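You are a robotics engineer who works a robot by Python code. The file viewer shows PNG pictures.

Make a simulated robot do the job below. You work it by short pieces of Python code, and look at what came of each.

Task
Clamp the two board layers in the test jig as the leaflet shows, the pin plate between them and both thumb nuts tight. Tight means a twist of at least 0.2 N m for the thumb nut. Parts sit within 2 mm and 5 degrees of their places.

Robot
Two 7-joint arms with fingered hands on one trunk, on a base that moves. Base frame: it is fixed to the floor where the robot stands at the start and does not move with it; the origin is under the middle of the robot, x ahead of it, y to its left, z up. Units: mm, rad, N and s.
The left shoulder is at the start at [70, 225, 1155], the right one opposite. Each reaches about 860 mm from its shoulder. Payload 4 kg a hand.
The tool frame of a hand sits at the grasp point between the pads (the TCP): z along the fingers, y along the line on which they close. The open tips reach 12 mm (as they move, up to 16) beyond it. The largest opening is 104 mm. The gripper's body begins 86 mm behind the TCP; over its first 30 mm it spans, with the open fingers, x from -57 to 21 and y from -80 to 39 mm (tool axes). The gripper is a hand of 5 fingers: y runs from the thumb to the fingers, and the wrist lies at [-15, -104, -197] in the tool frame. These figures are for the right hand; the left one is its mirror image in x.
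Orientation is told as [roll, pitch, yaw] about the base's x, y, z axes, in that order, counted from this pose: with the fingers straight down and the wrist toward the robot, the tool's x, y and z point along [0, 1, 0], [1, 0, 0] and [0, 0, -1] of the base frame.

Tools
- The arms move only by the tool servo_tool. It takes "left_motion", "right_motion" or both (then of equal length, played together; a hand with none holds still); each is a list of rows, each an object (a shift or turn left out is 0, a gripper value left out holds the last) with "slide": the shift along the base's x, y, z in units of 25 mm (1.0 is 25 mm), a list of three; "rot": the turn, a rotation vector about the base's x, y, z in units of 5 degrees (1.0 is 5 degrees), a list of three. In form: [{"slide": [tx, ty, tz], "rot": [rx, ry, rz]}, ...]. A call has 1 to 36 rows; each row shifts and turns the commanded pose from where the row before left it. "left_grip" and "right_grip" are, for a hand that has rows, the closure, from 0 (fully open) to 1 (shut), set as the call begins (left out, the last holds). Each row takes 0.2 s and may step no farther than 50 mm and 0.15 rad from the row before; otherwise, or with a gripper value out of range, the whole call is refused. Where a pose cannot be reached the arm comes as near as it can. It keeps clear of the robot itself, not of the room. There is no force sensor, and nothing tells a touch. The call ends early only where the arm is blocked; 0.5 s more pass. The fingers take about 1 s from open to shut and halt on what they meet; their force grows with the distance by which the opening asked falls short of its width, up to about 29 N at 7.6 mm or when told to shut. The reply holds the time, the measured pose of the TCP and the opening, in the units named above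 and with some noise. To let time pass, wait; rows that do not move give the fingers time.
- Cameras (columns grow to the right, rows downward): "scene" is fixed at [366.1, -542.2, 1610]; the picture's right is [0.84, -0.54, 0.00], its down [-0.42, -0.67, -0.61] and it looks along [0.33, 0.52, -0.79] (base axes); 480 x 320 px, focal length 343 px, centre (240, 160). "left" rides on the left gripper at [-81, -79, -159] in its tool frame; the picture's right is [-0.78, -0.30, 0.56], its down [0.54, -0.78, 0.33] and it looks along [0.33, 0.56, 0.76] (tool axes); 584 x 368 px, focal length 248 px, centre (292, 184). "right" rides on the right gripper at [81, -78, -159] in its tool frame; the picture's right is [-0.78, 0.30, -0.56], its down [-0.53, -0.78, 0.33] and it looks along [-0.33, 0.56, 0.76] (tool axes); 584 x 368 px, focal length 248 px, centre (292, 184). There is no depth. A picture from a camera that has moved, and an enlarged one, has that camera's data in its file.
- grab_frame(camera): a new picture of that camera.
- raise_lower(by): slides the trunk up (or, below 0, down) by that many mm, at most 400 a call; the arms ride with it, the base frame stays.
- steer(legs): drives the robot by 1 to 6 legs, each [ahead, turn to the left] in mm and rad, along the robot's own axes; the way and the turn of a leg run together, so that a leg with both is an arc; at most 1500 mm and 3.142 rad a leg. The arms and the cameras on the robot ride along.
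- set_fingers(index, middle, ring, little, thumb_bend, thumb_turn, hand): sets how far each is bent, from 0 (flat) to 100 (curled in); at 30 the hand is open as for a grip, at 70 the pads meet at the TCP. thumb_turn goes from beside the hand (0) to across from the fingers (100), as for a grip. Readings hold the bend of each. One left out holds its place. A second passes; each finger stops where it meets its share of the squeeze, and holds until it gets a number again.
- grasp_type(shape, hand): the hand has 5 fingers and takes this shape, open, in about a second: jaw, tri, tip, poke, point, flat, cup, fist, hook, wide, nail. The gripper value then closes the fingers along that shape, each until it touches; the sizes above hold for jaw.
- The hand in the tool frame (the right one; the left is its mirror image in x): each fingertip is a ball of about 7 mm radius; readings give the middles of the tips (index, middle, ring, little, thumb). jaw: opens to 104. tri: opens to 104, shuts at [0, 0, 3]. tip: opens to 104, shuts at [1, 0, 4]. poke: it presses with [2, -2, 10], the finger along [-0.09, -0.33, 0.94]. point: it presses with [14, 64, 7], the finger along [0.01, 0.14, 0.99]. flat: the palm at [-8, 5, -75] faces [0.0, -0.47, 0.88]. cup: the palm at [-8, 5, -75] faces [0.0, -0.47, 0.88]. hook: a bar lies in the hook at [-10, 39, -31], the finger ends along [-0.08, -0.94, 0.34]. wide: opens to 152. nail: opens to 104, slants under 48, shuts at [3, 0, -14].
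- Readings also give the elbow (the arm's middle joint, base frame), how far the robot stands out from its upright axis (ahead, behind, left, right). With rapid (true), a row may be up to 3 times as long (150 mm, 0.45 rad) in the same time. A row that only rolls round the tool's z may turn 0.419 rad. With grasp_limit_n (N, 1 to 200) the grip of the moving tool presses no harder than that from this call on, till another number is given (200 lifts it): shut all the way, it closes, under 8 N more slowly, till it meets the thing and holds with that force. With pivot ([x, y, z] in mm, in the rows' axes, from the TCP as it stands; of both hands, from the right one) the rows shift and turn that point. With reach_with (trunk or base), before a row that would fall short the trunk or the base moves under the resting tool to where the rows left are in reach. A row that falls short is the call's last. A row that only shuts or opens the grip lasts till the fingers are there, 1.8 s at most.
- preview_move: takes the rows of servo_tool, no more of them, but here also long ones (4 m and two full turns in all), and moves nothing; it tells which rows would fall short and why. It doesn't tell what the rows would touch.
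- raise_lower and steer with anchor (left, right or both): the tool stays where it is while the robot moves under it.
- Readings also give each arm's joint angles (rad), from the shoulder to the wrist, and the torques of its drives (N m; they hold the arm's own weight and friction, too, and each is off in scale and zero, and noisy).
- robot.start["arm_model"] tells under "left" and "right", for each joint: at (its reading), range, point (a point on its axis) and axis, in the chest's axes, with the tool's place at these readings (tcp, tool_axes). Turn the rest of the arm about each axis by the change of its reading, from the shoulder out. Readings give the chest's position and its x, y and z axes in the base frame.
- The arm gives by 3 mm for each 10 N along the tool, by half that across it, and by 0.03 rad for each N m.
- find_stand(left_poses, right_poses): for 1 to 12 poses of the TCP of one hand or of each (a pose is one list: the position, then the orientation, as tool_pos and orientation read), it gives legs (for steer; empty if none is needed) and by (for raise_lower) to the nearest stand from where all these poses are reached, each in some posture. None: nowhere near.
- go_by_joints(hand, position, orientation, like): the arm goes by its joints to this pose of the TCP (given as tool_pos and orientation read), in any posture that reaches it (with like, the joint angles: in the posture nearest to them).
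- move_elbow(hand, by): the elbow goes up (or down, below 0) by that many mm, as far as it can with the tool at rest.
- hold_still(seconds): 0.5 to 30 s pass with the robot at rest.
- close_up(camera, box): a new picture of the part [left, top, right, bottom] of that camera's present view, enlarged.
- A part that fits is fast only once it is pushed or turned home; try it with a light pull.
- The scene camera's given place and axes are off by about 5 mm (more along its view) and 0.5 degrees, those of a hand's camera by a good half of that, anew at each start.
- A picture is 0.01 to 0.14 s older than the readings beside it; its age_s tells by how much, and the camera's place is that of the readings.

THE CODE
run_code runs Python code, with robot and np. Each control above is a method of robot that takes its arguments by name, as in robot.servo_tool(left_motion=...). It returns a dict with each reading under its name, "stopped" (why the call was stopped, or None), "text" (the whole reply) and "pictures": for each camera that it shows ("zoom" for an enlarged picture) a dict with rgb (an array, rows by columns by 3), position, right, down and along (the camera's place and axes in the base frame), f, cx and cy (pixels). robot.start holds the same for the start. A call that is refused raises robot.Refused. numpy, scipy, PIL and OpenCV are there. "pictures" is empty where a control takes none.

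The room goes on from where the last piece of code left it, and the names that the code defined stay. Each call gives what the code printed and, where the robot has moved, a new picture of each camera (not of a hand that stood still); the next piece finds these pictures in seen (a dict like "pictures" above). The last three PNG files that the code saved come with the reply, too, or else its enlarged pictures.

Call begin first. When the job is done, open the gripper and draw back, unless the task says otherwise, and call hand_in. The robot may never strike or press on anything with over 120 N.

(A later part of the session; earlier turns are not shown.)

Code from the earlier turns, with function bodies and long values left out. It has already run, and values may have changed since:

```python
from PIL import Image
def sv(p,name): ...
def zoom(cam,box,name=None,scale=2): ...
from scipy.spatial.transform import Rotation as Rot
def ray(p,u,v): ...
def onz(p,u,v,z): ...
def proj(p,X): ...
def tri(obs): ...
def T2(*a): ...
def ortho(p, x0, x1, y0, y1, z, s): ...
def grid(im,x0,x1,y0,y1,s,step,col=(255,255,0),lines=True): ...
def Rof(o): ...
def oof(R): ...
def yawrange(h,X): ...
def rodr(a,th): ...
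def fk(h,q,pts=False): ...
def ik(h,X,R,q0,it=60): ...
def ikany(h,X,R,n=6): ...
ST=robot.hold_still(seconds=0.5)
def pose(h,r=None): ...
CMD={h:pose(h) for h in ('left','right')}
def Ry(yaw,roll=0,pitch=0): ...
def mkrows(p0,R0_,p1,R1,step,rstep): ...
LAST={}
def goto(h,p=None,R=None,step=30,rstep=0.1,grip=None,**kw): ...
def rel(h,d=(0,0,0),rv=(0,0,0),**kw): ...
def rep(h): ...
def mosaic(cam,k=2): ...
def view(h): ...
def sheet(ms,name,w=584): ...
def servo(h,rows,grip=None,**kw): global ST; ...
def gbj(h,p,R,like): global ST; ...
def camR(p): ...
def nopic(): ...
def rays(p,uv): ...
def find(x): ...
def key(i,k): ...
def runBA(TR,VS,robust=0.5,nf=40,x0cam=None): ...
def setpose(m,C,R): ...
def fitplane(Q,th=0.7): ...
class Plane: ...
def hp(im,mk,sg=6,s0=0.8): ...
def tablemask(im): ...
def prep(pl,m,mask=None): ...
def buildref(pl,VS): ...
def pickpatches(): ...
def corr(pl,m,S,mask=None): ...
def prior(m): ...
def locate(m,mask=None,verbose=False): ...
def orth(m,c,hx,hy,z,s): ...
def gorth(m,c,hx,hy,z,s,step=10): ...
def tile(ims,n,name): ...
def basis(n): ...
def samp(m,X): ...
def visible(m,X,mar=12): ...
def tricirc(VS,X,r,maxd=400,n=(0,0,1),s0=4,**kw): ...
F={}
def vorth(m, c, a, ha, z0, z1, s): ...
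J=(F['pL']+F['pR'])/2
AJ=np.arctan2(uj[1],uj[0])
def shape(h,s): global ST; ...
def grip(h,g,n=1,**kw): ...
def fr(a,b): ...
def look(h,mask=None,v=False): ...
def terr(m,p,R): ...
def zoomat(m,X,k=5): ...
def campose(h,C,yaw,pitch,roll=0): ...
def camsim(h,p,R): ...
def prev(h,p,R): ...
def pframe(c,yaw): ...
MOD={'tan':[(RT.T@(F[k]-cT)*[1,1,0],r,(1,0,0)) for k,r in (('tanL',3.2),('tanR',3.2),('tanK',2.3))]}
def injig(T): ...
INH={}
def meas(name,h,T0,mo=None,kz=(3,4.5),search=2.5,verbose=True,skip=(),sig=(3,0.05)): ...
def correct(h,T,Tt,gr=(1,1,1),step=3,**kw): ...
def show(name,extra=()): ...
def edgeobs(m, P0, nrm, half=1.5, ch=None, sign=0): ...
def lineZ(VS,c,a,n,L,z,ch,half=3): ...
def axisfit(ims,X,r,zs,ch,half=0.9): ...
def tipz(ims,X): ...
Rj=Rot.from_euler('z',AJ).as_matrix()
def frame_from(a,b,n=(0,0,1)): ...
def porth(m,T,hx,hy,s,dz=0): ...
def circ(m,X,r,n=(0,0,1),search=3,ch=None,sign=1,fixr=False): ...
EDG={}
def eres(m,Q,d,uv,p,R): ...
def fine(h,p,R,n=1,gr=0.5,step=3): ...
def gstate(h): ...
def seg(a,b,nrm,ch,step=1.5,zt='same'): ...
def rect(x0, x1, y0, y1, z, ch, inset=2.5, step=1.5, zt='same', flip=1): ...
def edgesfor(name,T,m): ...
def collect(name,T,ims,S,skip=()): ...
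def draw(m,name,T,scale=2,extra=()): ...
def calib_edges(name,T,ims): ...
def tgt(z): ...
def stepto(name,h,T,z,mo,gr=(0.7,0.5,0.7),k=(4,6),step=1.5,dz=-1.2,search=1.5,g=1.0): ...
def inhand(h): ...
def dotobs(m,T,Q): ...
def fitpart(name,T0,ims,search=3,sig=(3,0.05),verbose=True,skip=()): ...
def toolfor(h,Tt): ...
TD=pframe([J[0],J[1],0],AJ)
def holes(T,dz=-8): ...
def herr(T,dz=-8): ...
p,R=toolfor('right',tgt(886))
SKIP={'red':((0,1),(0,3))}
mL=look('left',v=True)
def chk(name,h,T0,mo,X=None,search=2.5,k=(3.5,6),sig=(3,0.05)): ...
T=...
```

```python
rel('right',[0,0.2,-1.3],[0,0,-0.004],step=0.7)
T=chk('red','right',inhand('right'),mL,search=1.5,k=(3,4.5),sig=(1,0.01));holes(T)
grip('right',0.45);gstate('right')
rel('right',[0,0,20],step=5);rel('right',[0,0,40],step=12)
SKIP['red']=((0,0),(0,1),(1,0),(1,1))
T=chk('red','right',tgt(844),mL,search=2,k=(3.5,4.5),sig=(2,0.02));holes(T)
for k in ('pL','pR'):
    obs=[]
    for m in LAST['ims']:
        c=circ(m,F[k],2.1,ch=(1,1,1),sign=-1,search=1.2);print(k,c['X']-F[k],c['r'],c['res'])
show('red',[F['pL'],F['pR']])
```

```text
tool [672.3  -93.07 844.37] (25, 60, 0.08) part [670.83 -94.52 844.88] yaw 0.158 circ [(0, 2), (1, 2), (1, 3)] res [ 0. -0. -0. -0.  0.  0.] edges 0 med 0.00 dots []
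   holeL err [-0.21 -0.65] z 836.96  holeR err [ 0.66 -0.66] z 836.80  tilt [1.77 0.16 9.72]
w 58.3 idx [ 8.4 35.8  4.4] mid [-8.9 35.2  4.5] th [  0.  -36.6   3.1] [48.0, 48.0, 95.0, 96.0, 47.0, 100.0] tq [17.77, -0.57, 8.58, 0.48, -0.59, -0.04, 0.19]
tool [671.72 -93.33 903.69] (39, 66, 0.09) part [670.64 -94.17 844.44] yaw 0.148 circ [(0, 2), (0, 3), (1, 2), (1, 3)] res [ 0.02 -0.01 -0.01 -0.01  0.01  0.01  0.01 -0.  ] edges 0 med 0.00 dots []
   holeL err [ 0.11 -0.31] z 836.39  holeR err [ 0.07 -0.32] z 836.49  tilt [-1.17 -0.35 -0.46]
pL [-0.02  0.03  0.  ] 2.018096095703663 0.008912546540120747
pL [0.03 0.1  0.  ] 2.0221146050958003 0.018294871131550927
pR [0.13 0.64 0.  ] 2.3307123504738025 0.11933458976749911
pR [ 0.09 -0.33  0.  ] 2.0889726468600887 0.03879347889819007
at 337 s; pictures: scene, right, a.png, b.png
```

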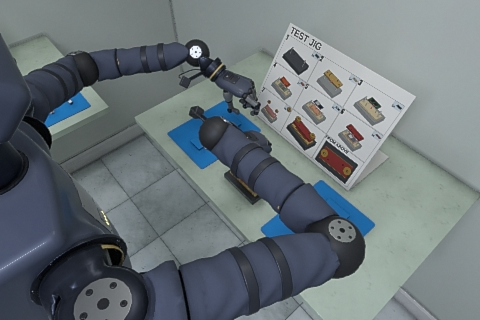

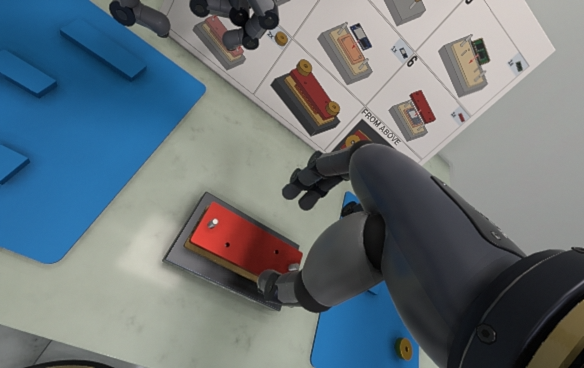

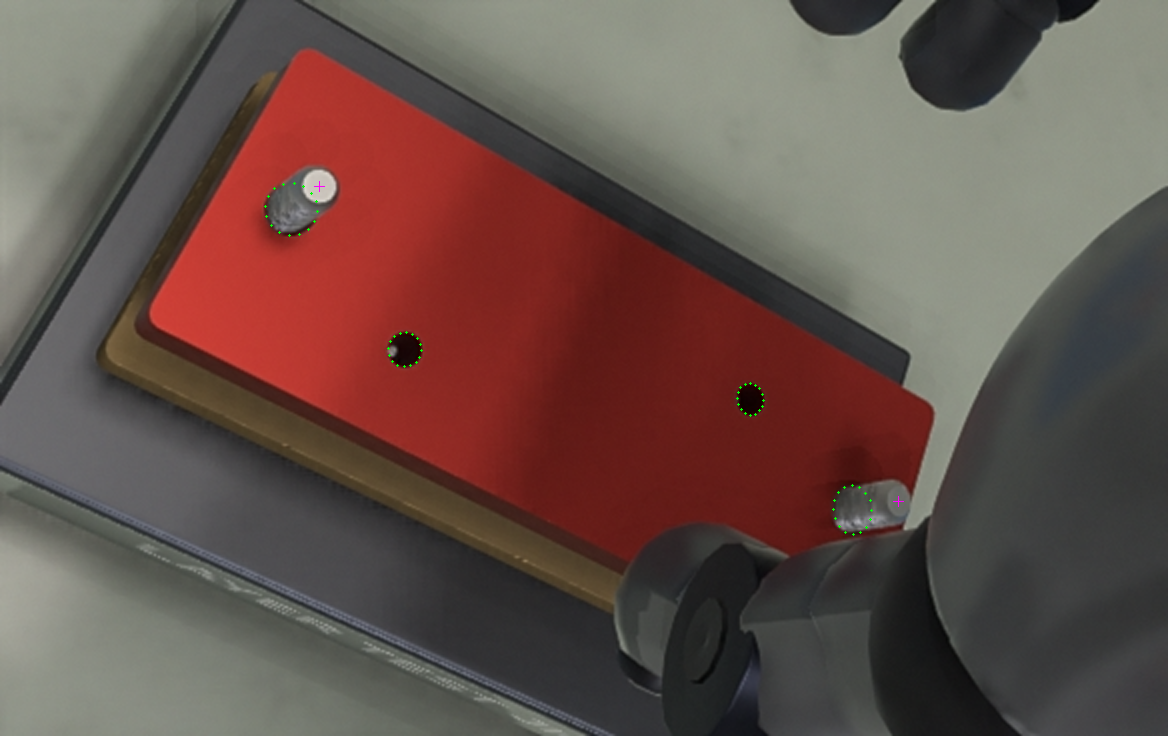

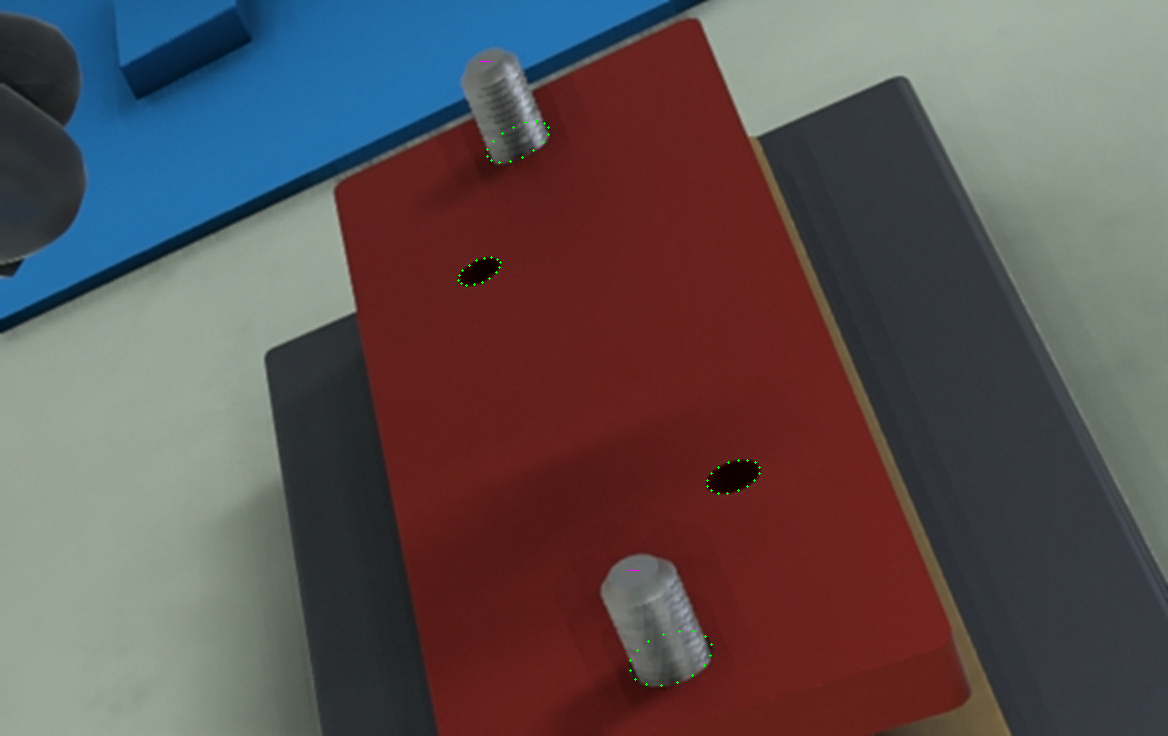

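```python
grip('right',0.5)
goto('right',[690,-345,880],Ry(0.3));rep('right')
mR=look('right',v=True);mL=look('left')
N1=np.array([694.5,-359.5,817.5]);N2=F['nut2'].copy()
zR=zoomat(mR,N1,6);zL=zoomat(mL,N1+[0,0,-5],6);zR2=zoomat(mR,N2,6)
MOD['nut']=[(np.zeros(3),3.2,(1,0.5,0))]
for m,X in ((zR,N1),(zL,N1),(zR2,N2)):
    print(circ(m,X,3.2,ch=(1,0.5,0),search=3))
Image.fromarray(np.hstack([gorth(zR,N1,18,18,817.5,16,2),gorth(zR2,N2,18,18,817.5,16,2)])).save('a.png')
Image.fromarray(draw(zL,None,None)).save('b.png');Image.fromarray(draw(zR,None,None)).save('c.png')
for k in ('pL','pR'):
    P_=np.r_[F[k][:2],862]
    for a,b in ((3.3,-1.2),):
        rows=mkrows(*CMD['right'],P_,Ry(1.5),100,0.3)+mkrows(P_,Ry(1.5),P_,Ry(a+0.3),100,0.3)
        print(k,len(rows),robot.preview_move(right_motion=rows)['text'].split('right fingertips')[0])
        rows=mkrows(*CMD['right'],P_,Ry(0.3),100,0.3);n=len(rows);rows+=mkrows(P_,Ry(0.3),P_,Ry(b),100,0.1)
        print(k,n,len(rows),robot.preview_move(right_motion=rows)['text'].split('right fingertips')[0])
```

```text
right pos [ 692.  -344.8  881.5] ori [0.004, -0.002, 0.297] err [2.  0.2 1.5] [ 4.41 -0.74 -3.  ] w 52.0 q [ 1.38  1.23 -1.64  2.21  0.81 -1.02  1.05]
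loc right (30, 11, 0.19) corr [-0.69  0.08  0.09  0.37 -1.01 -0.89]
{'X': array([ 696.03, -359.74,  817.5 ]), 'uv': array([297.51, 181.17]), 'r': np.float64(3.366069706300599), 'res': 0.014684580484198406, 'w': 4.677787780761719}
{'X': array([ 695.73, -359.84,  817.5 ]), 'uv': array([281.01, 157.16]), 'r': np.float64(2.9844828393437406), 'res': 0.12048894008950972, 'w': 3.387880325317383}
{'X': array([ 767.08, -360.57,  817.45]), 'uv': array([290.77, 179.76]), 'r': np.float64(3.360717543493354), 'res': 0.28632629192730663, 'w': 0.21628475189208984}
pL 11 every row is in reach

pL 3 18 every row is in reach

pR 11 every row is in reach

pR 3 18 every row is in reach
at 341 s; pictures: scene, right, a.png, b.png, c.png
```

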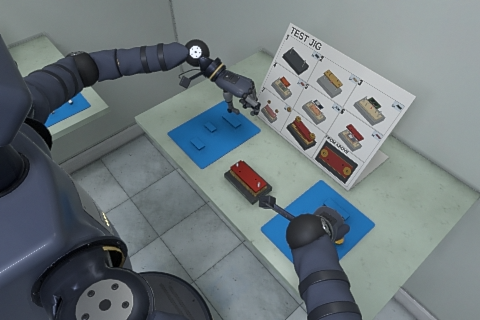

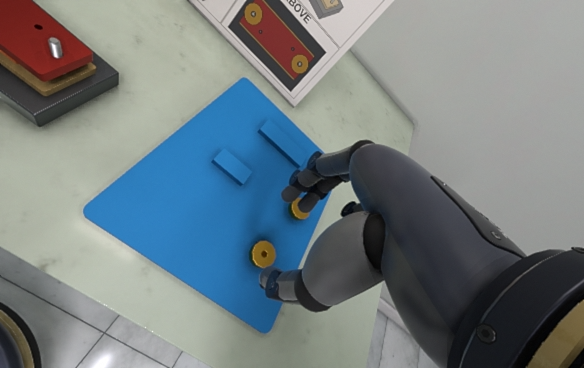

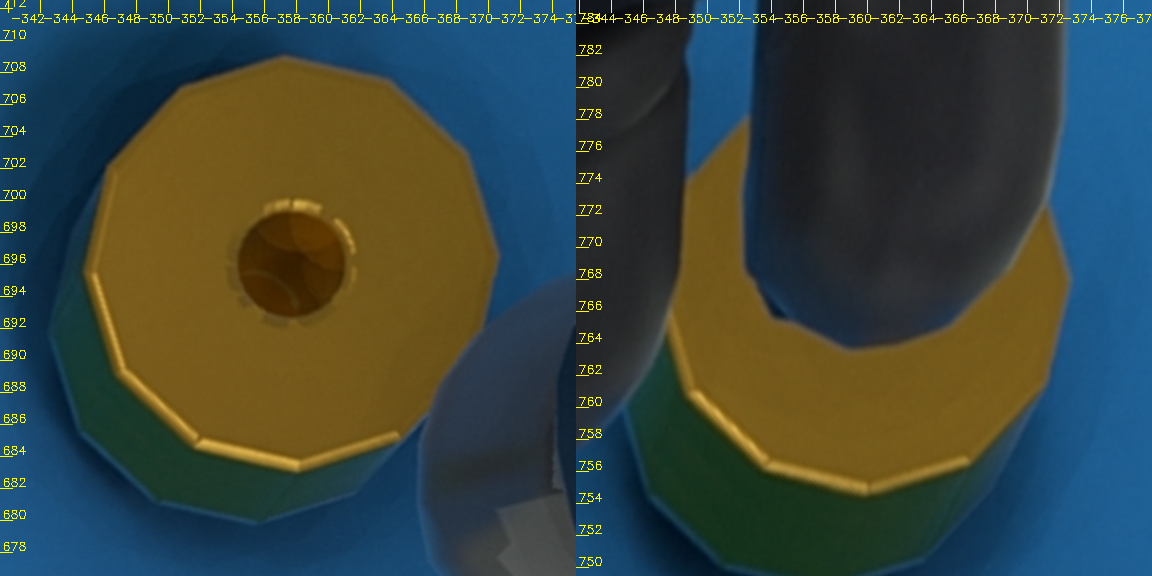

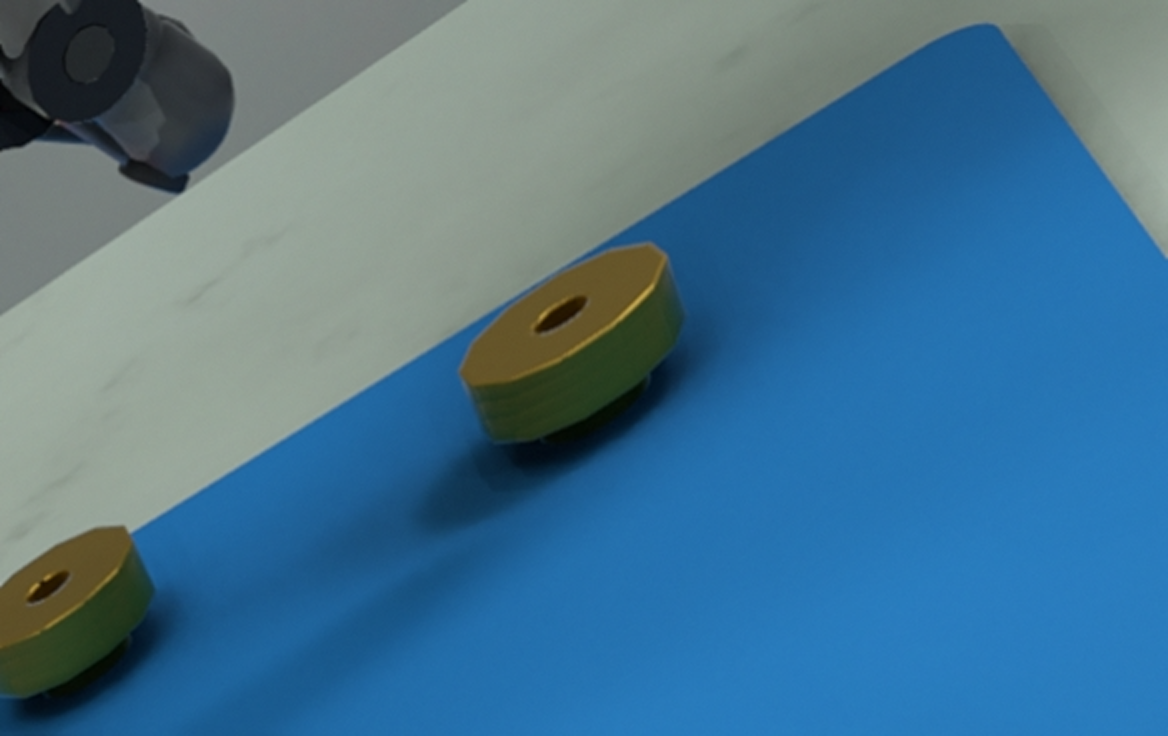

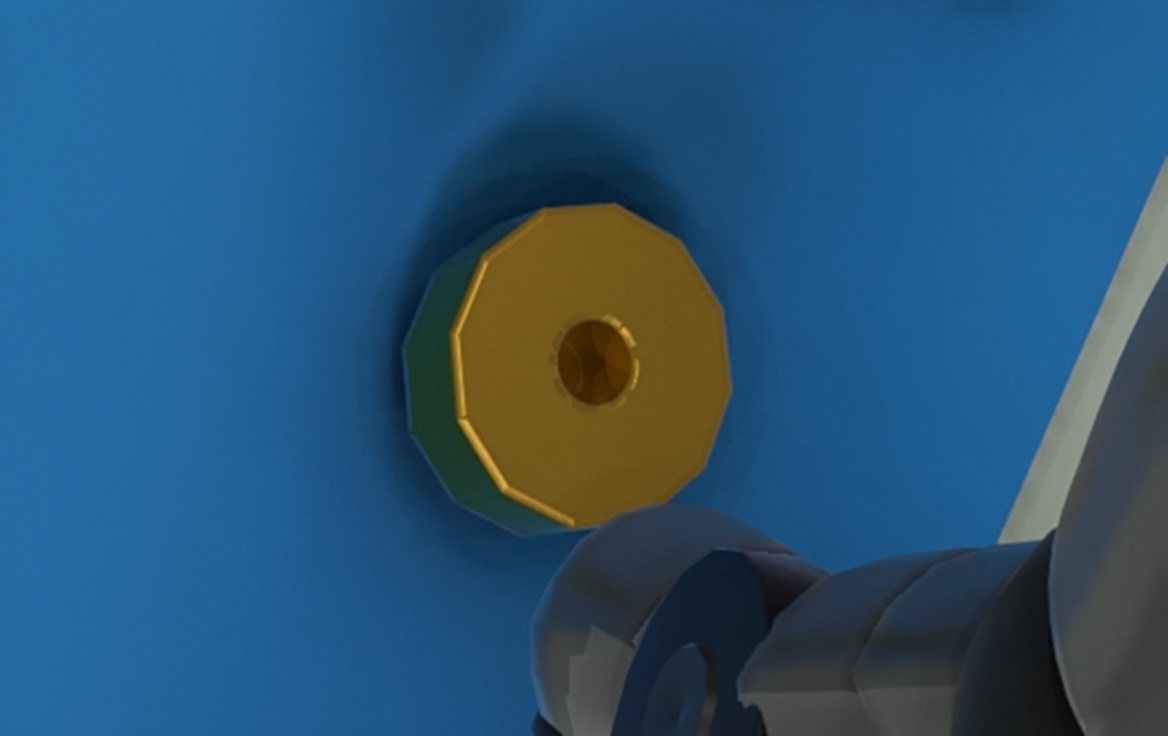

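```python
MOD['nut']=[(np.zeros(3),3.35,(1,0.5,0))]
EDG['nut']=[]
for k in range(12):
    a=k*np.pi/6;n=np.array([np.cos(a),np.sin(a),0]);t_=np.array([-n[1],n[0],0])
    EDG['nut'].append(seg(n*12.5-t_*2.4+[0,0,-0.1],n*12.5+t_*2.4+[0,0,-0.1],n,None,0.8,None))
TN=pframe([696.0,-359.75,817.5],0.304)
T=fitpart('nut',TN,[zR,zL],search=1,sig=(1,0.02));print(T[0],Rot.from_matrix(T[1]).as_euler('xyz'));calib_edges('nut',T,[zR,zL])
def nutpick(TN,yaw,mo):
    Rn=Ry(yaw);tp=np.r_[TN[0][:2],817.2]
    goto('right',tp+[0,0,35],Rn,step=12)
    fine('right',tp+[0,0,16],Rn,step=5)
    T=chk('nut','right',TN,mo,search=1.5,k=(5,6),sig=(2,0.02));assert np.linalg.norm(T[0]-TN[0])<1.5
    fine('right',tp+[0,0,4],Rn,step=3)
    fine('right',tp,Rn,step=2)
    T=chk('nut','right',TN,mo,search=1.5,k=(5,6),sig=(2,0.02));assert np.linalg.norm(T[0]-TN[0])<1.5
    grip('right',1.0,grasp_limit_n=10);servo('right',[{'slide':[0,0,0]}]*3);gstate('right')
    T=chk('nut','right',T,mo,search=2.5,k=(5,6))
    rel('right',[0,0,15],step=4);gstate('right')
    T=chk('nut','right',inhand('right'),mo,search=2,k=(5,6));print(INH['right']);show('nut');return T
grip('right',0.58);gstate('right')
T=nutpick(TN,0.304,mL)
```

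```text
nut circ [(0, 0)] res [ 0.33 -0.03] edges 71 med 0.05 dots []
[ 696.08 -359.84  817.94] [0.04 0.01 0.3 ]
0 [1. 0.] 0.42:0.02
1 [0.87 0.5 ] 0.12:0.08
6 [-1.  0.] 0.47:0.03
7 [-0.87 -0.5 ] 1.77:0.01
8 [-0.5  -0.87] 0.30:-0.04 2.61:-0.24
9 [-0. -1.] 0.55:0.05 2.77:-0.06
10 [ 0.5  -0.87] 0.66:0.07 2.21:-0.01
11 [ 0.87 -0.5 ] 0.61:0.06 1.08:-0.10
[(0, 0, 3.39, [-0.18, 0.32]), (1, 0, 3.23, [-0.03, 1.21])]
w 43.3 idx [ 8.7 28.4  3.6] mid [-9.1 26.8  4.1] th [ -0.1 -27.3   3.2] [54.0, 54.0, 95.0, 96.0, 53.0, 100.0] tq [12.05, 1.3, 8.34, 0.17, -0.46, 0.26, 0.18]
fine (18, 6, 0.17) remaining [0.56 0.64 1.13] [-2.06 -0.03  0.75]
tool [ 695.4  -360.34  832.12] (18, 6, 0.17) part [ 695.55 -359.44  818.27] yaw 0.299 circ [(0, 0)] res [ 0.09 -0.05] edges 72 med 0.03 dots []
fine (21, 5, 0.17) remaining [ 0.05 -0.5  -0.09] [-2.23 -0.91  0.58]
fine (20, 4, 0.18) remaining [ 0.15  0.57 -0.34] [-2.51  0.12  0.46]
tool [ 695.81 -360.29  817.6 ] (20, 4, 0.13) part [ 695.51 -359.44  818.21] yaw 0.302 circ [(0, 0)] res [ 0.03 -0.06] edges 72 med 0.03 dots []
w 18.6 idx [ 8.8 14.6  3.7] mid [-8.3 15.7  3.7] th [ -0.3 -17.7   2.5] [64.0, 64.0, 100.0, 100.0, 62.0, 100.0] tq [12.15, 3.32, 8.3, 0.83, -0.39, 0.24, 0.17]
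tool [ 695.34 -359.49  817.44] (20, 4, 0.14) part [ 695.45 -359.42  817.89] yaw 0.326 circ [(0, 0)] res [ 0.03 -0.02] edges 71 med 0.06 dots []
w 18.2 idx [ 8.8 14.6  3.7] mid [-8.9 14.7  3.4] th [  0.3 -18.3   3.8] [64.0, 64.0, 100.0, 100.0, 62.0, 100.0] tq [12.23, 2.74, 8.14, 0.39, -0.38, 0.21, 0.15]
tool [ 695.1  -360.45  833.31] (18, 6, 0.2) part [ 693.99 -359.87  834.52] yaw 0.391 circ [(0, 0)] res [0.04 0.15] edges 70 med 0.07 dots []
(array([ 0.88, -0.89, -1.21]), array([[ 0.09,  1.  , -0.  ],
       [ 1.  , -0.09, -0.02],
       [-0.02, -0.  , -1.  ]]))
at 350 s; pictures: scene, right, a.png, b.png
```

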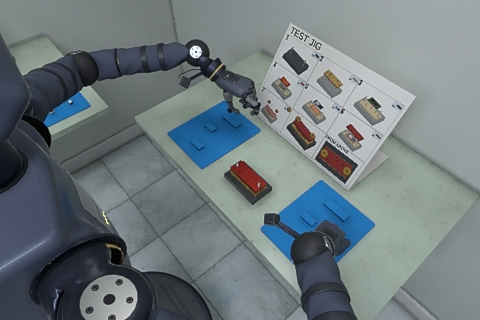

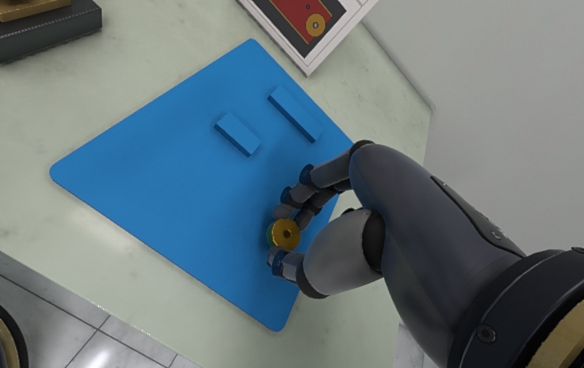

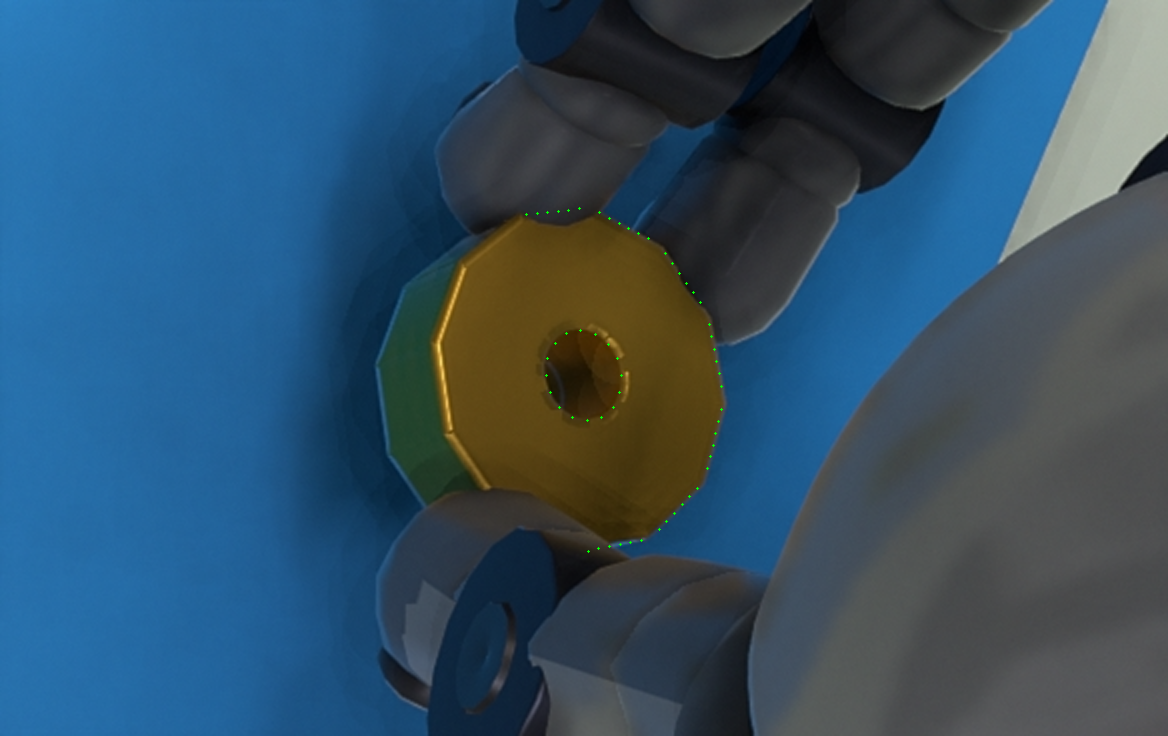

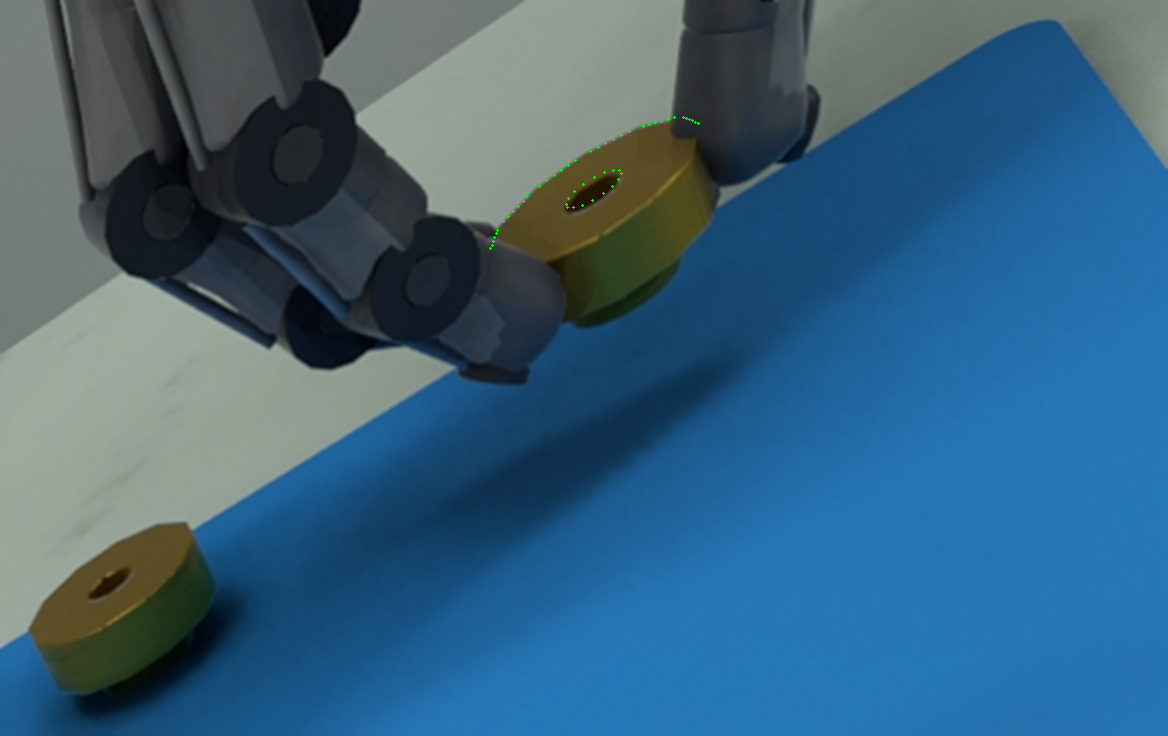

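```python
MOD['nut']=[(np.array([0,0,-0.6]),3.35,(1,0.5,0))]
NH=14.8
rel('right',[0,0,55],step=12)
p,R=campose('left',[615,165,990],-1.05,-0.42);print(p);goto('left',p,R);rep('left');OBS_L2=(p,R)
PK='pR'
goto('right',np.r_[F[PK][:2],888],Ry(1.2),step=20);goto('right',np.r_[F[PK][:2],884],Ry(2.2));rep('right');gstate('right')
mL=look('left',v=True)
def nuterr(T):
    b=T[0]+T[1]@[0,0,-NH];n=T[1][:,2]
    print('   bottom err',(b-F[PK])[:2],'bottom z %.2f'%b[2],'top z %.2f'%T[0][2],'lean',n[:2]*1000,'inhand',INH['right'][0]);return b
T=chk('nut','right',inhand('right'),mL,search=1.5,k=(6,6),sig=(2,0.03));nuterr(T);show('nut',[F['pL'],F['pR']])
```

```text
[755.    89.6  878.32]
left pos [753.3  89.  878.1] ori [0.006, -0.418, -1.06] err [-1.7  -0.6  -0.22] [ 4.44 -3.78 -7.56] w 37.6 q [ 0.92  0.82 -0.97  1.41  2.01 -0.88 -1.07]
right pos [ 678.9 -136.   884.4] ori [-0.005, -0.003, 2.202] err [1.72 2.38 0.4 ] [ 5.37 -2.27  1.99] w 17.3 q [ 1.38  0.52 -1.49  1.48  2.   -1.26 -1.21]
w 17.3 idx [10.7 14.1  4.3] mid [-8.1 14.5  4.2] th [  0.9 -18.1   2.5] [64.0, 64.0, 100.0, 100.0, 62.0, 100.0] tq [19.94, -0.1, 9.64, -0.07, 0.45, 0.14, 0.17]
loc left (70, 80, 0.13) corr [ 0.63  0.44  0.03  0.1  -0.44 -0.28]
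tool [ 679.64 -135.89  884.42] (39, 0, 0.19) part [ 680.5  -136.24  884.87] yaw 2.321 circ [] res [] edges 71 med 0.15 dots []
   bottom err [2.43 1.08] bottom z 870.13 top z 884.87 lean [60.15 71.2 ] inhand [-0.49 -0.79 -0.45]
at 358 s; pictures: scene, right, left, a.png, b.png
```

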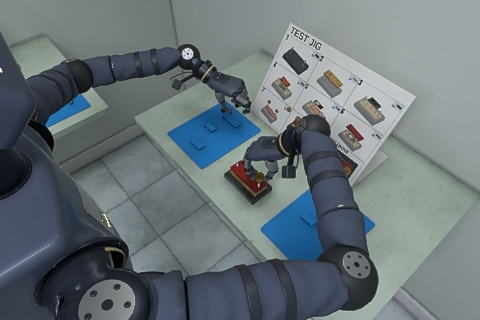

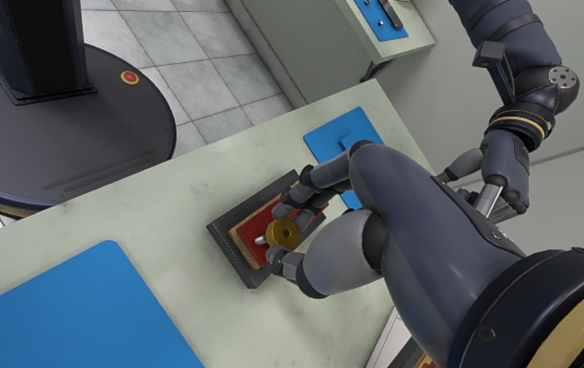

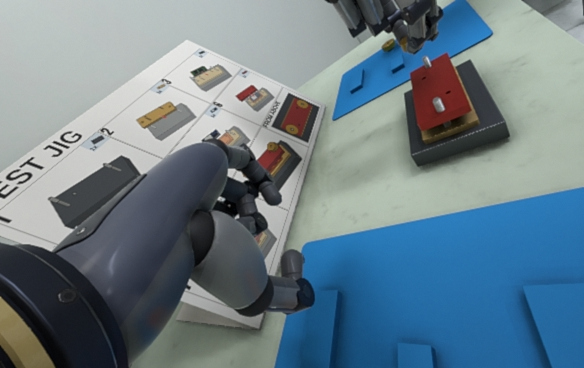

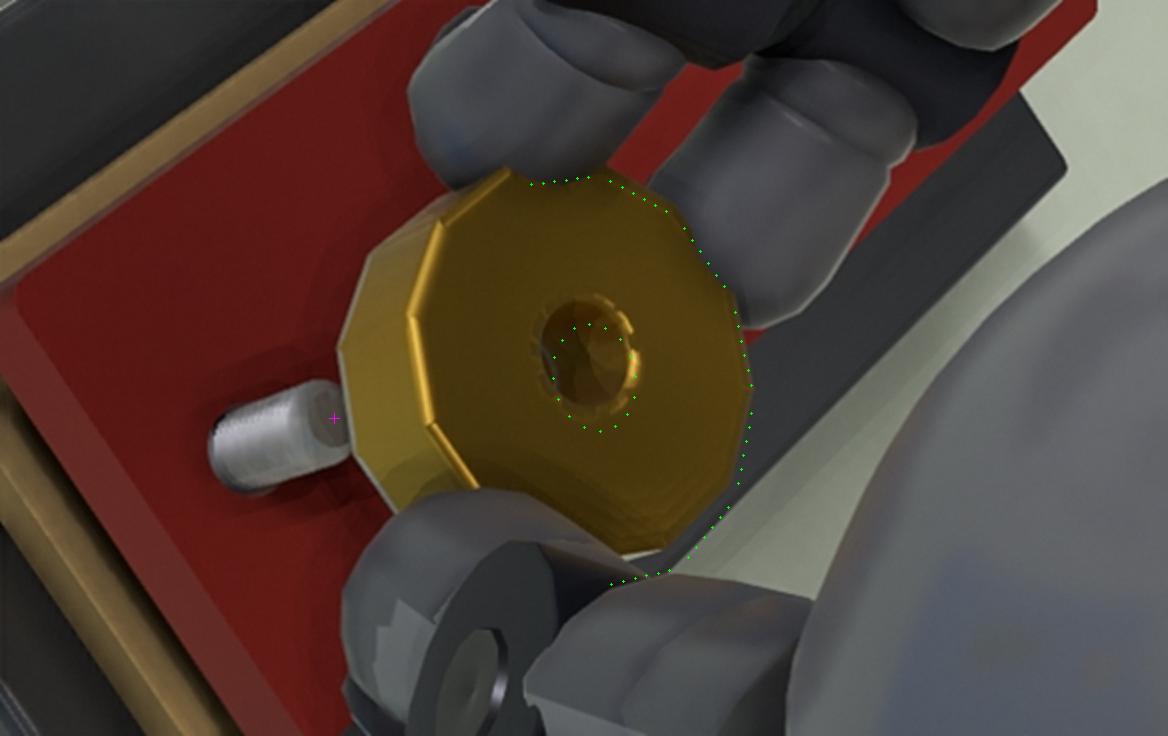

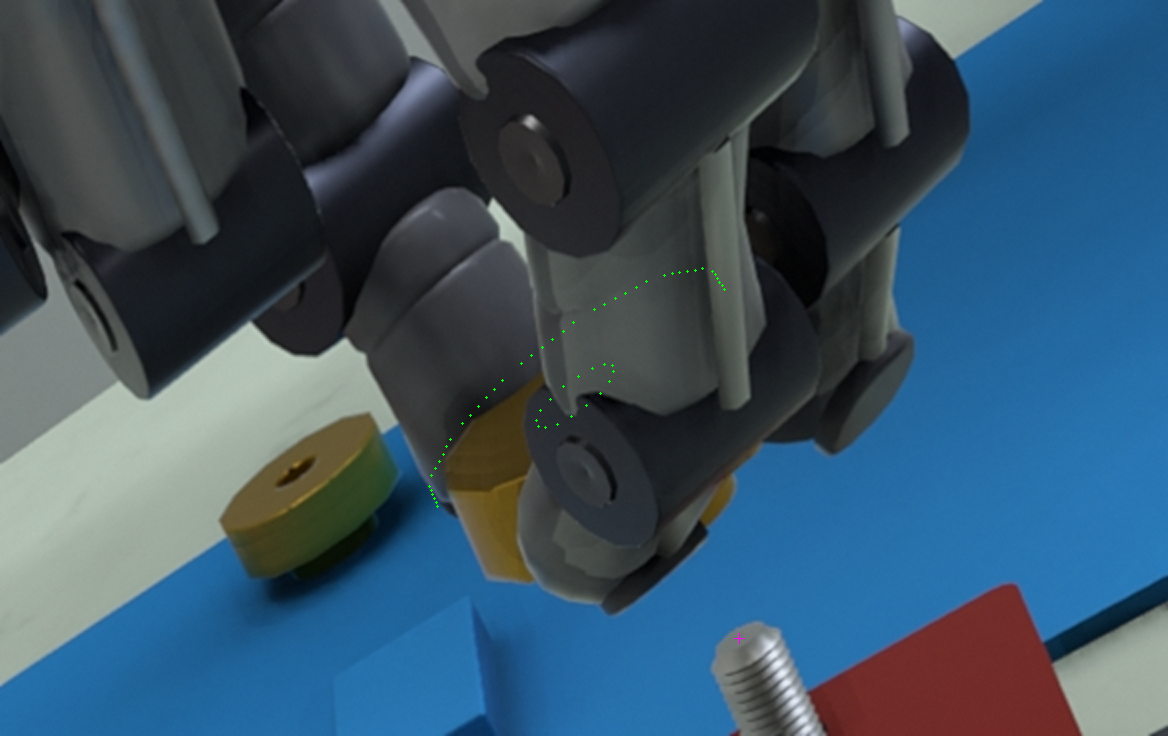

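```python
goto('right',np.r_[F[PK][:2],882],Ry(0.5));rep('right');gstate('right')
EDG['nut']=[]
for k in range(12):
    a=k*np.pi/6;n=np.array([np.cos(a),np.sin(a),0]);t_=np.array([-n[1],n[0],0])
    EDG['nut'].append(seg(n*12.5-t_*2.4+[0,0,-0.1],n*12.5+t_*2.4+[0,0,-0.1],n,(0,-1,1),0.8,None))
def nutfit(ims,X0,yaw0,R0_=None,search=2.0):
    # coarse search over yaw and position, then refine
    best=None
    for dy in np.arange(-0.26,0.26,0.087):
        Tn=(np.array(X0,float),Rot.from_euler('z',yaw0+dy).as_matrix())
        Tn=fitpart('nut',Tn,ims,search=search,sig=(2,0.03),verbose=False)
        co,eo=LAST['fit'];sc=sum((np.abs(eres(*e[:4],*Tn))<0.1).sum() for e in eo)+8*len(co)
        if best is None or sc>best[0]: best=(sc,Tn)
    return fitpart('nut',best[1],ims,search=0.6,sig=(2,0.05))
T0=inhand('right');m=LAST['right']
X0=m['T'][0]+m['T'][1]@[1,0,-1]
ims=[zoomat(m,X0,6),zoomat(mL,X0+[0,0,-8],6)]
T=nutfit(ims,X0,0.6);INH['right']=(m['T'][1].T@(T[0]-m['T'][0]),m['T'][1].T@T[1]);nuterr(T);print(Rot.from_matrix(T[1]).as_euler('xyz'))
LAST['ims']=ims;LAST['T']=T;show('nut',[F['pR']])
d=T[0]-mL['position'];a=np.array([-d[1],d[0],0]);a/=np.linalg.norm(a)
Image.fromarray(vorth(ims[1],T[0],a,18,850,892,20)).save('c.png')
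```

```text
right pos [ 679.6 -135.3  883.5] ori [0.0, -0.001, 0.5] err [2.42 3.08 1.5 ] [ 0.48 -0.88 -0.  ] w 18.1 q [ 1.41  0.61 -1.62  2.06  0.78 -1.23  1.22]
w 18.1 idx [ 9.4 14.6  4.2] mid [-9.6 14.7  3.6] th [  0.9 -18.1   2.5] [64.0, 64.0, 100.0, 100.0, 61.0, 100.0] tq [18.04, -0.6, 8.99, -0.01, -0.48, 0.24, 0.14]
nut circ [(0, 0)] res [-0.47  0.3 ] edges 57 med 0.04 dots []
   bottom err [2.21 2.04] bottom z 868.45 top z 883.23 lean [-16.73  55.43] inhand [ 0.44 -0.03  0.31]
[-0.06  0.01  0.54]
at 362 s; pictures: scene, right, a.png, b.png, c.png
```

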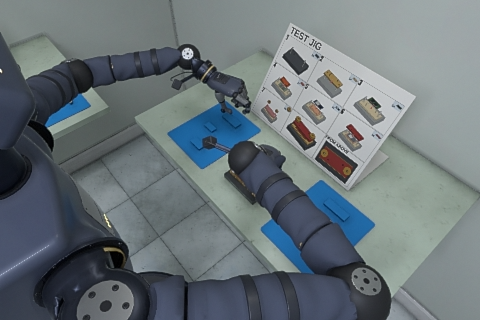

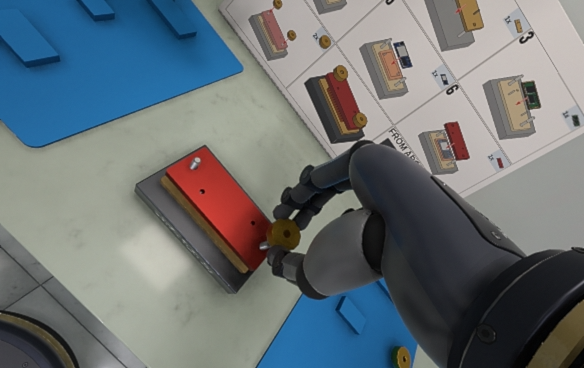

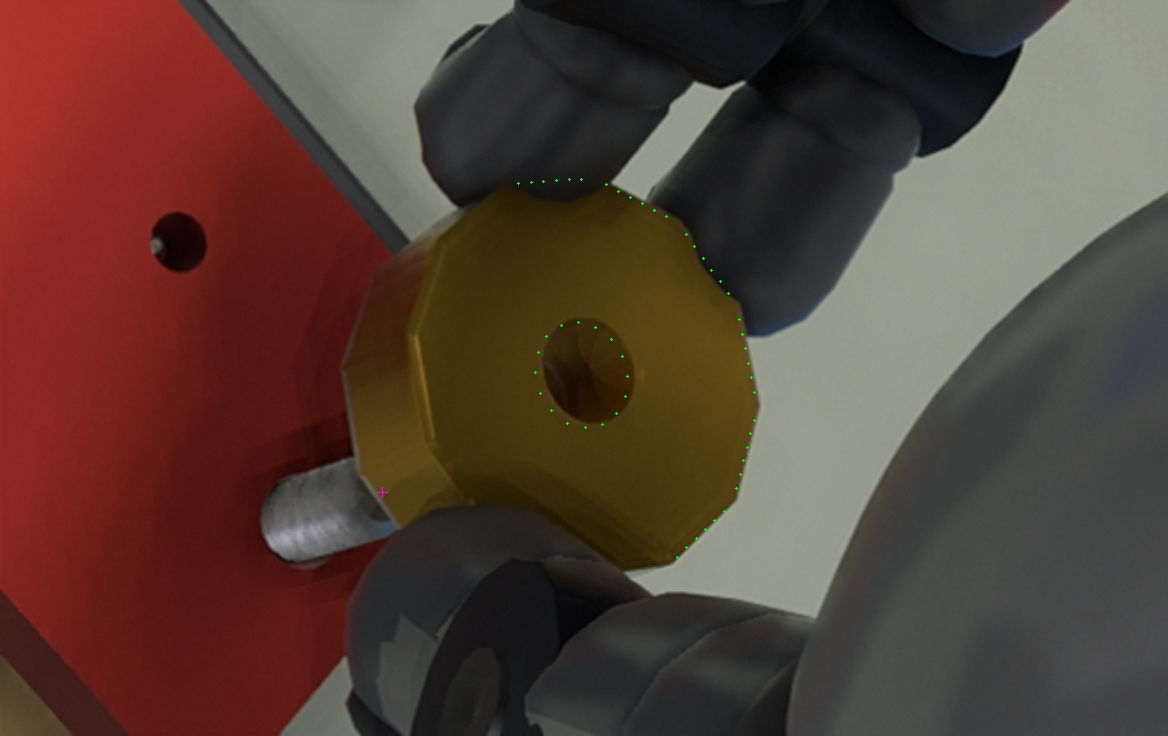

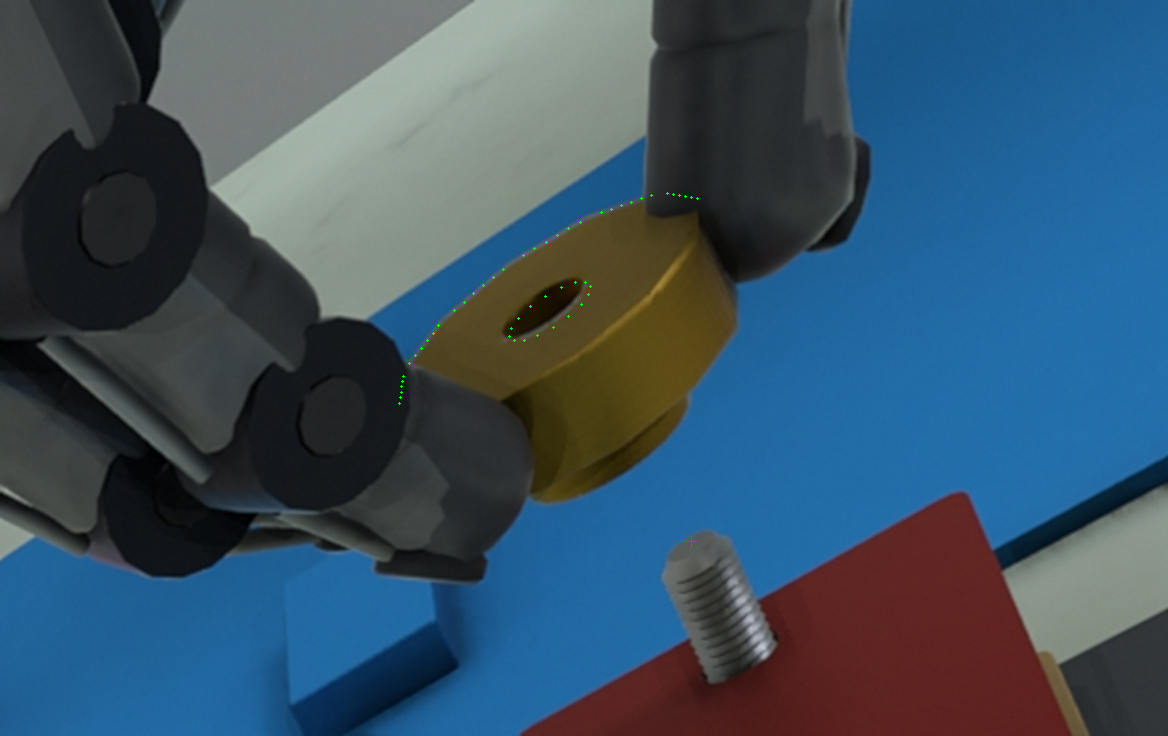

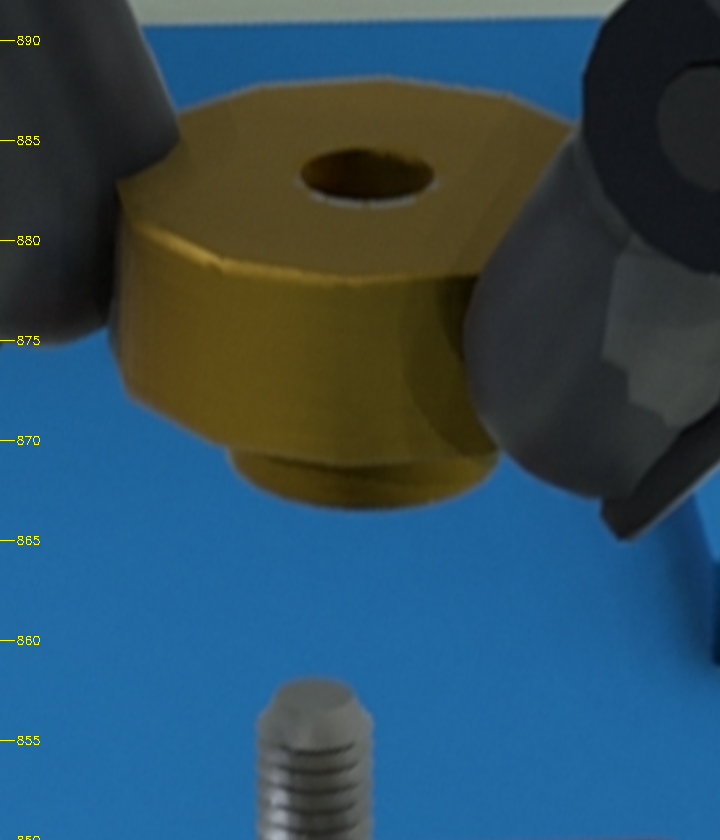

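```python
def nutmodel(hk,ap=12.5,ap2=12.45):
    MOD['nut']=[(np.array([0,0,-0.1]),3.33,(1,0.5,0))];EDG['nut']=[]
    for k in range(12):
        a=k*np.pi/6;n=np.array([np.cos(a),np.sin(a),0]);t_=np.array([-n[1],n[0],0])
        EDG['nut'].append(seg(n*ap-t_*2.4+[0,0,-0.15],n*ap+t_*2.4+[0,0,-0.15],n,(0,-1,1),0.8,-hk))
nutmodel(9.5)
T1=fitpart('nut',TN,[zR,zL],search=1,sig=(1,0.001));print(T1[0]);calib_edges('nut',T1,[zR,zL])
Image.fromarray(draw(zR,'nut',T1)).save('a.png');Image.fromarray(draw(zL,'nut',T1)).save('b.png')
```

```text
nut circ [(0, 0)] res [0.21 0.04] edges 140 med 0.08 dots []
[ 695.99 -359.82  817.94]
0 [1. 0.] -0.34:-0.38 0.39:-0.06
1 [0.87 0.5 ] -1.53:-0.46 0.11:0.07
2 [0.5  0.87] -2.29:-0.18 -0.18:-0.26
3 [0. 1.] -2.43:-0.08 -0.40:-0.33
4 [-0.5   0.87] -1.89:0.01 -0.49:-0.35
5 [-0.87  0.5 ] -0.83:-0.34 -0.44:-0.32
6 [-1.  0.] -0.26:-0.21 0.49:0.02
7 [-0.87 -0.5 ] 0.01:-0.45 1.74:-0.01
8 [-0.5  -0.87] 0.30:-0.07 2.54:0.04
9 [-0. -1.] 0.53:-0.03 2.68:-0.14
10 [ 0.5  -0.87] 0.63:-0.05 2.12:-0.09
11 [ 0.87 -0.5 ] 0.58:-0.09 1.01:-0.27
[(0, 0, 3.37, [-0.06, 0.23])]
at 362 s; pictures: a.png, b.png
```

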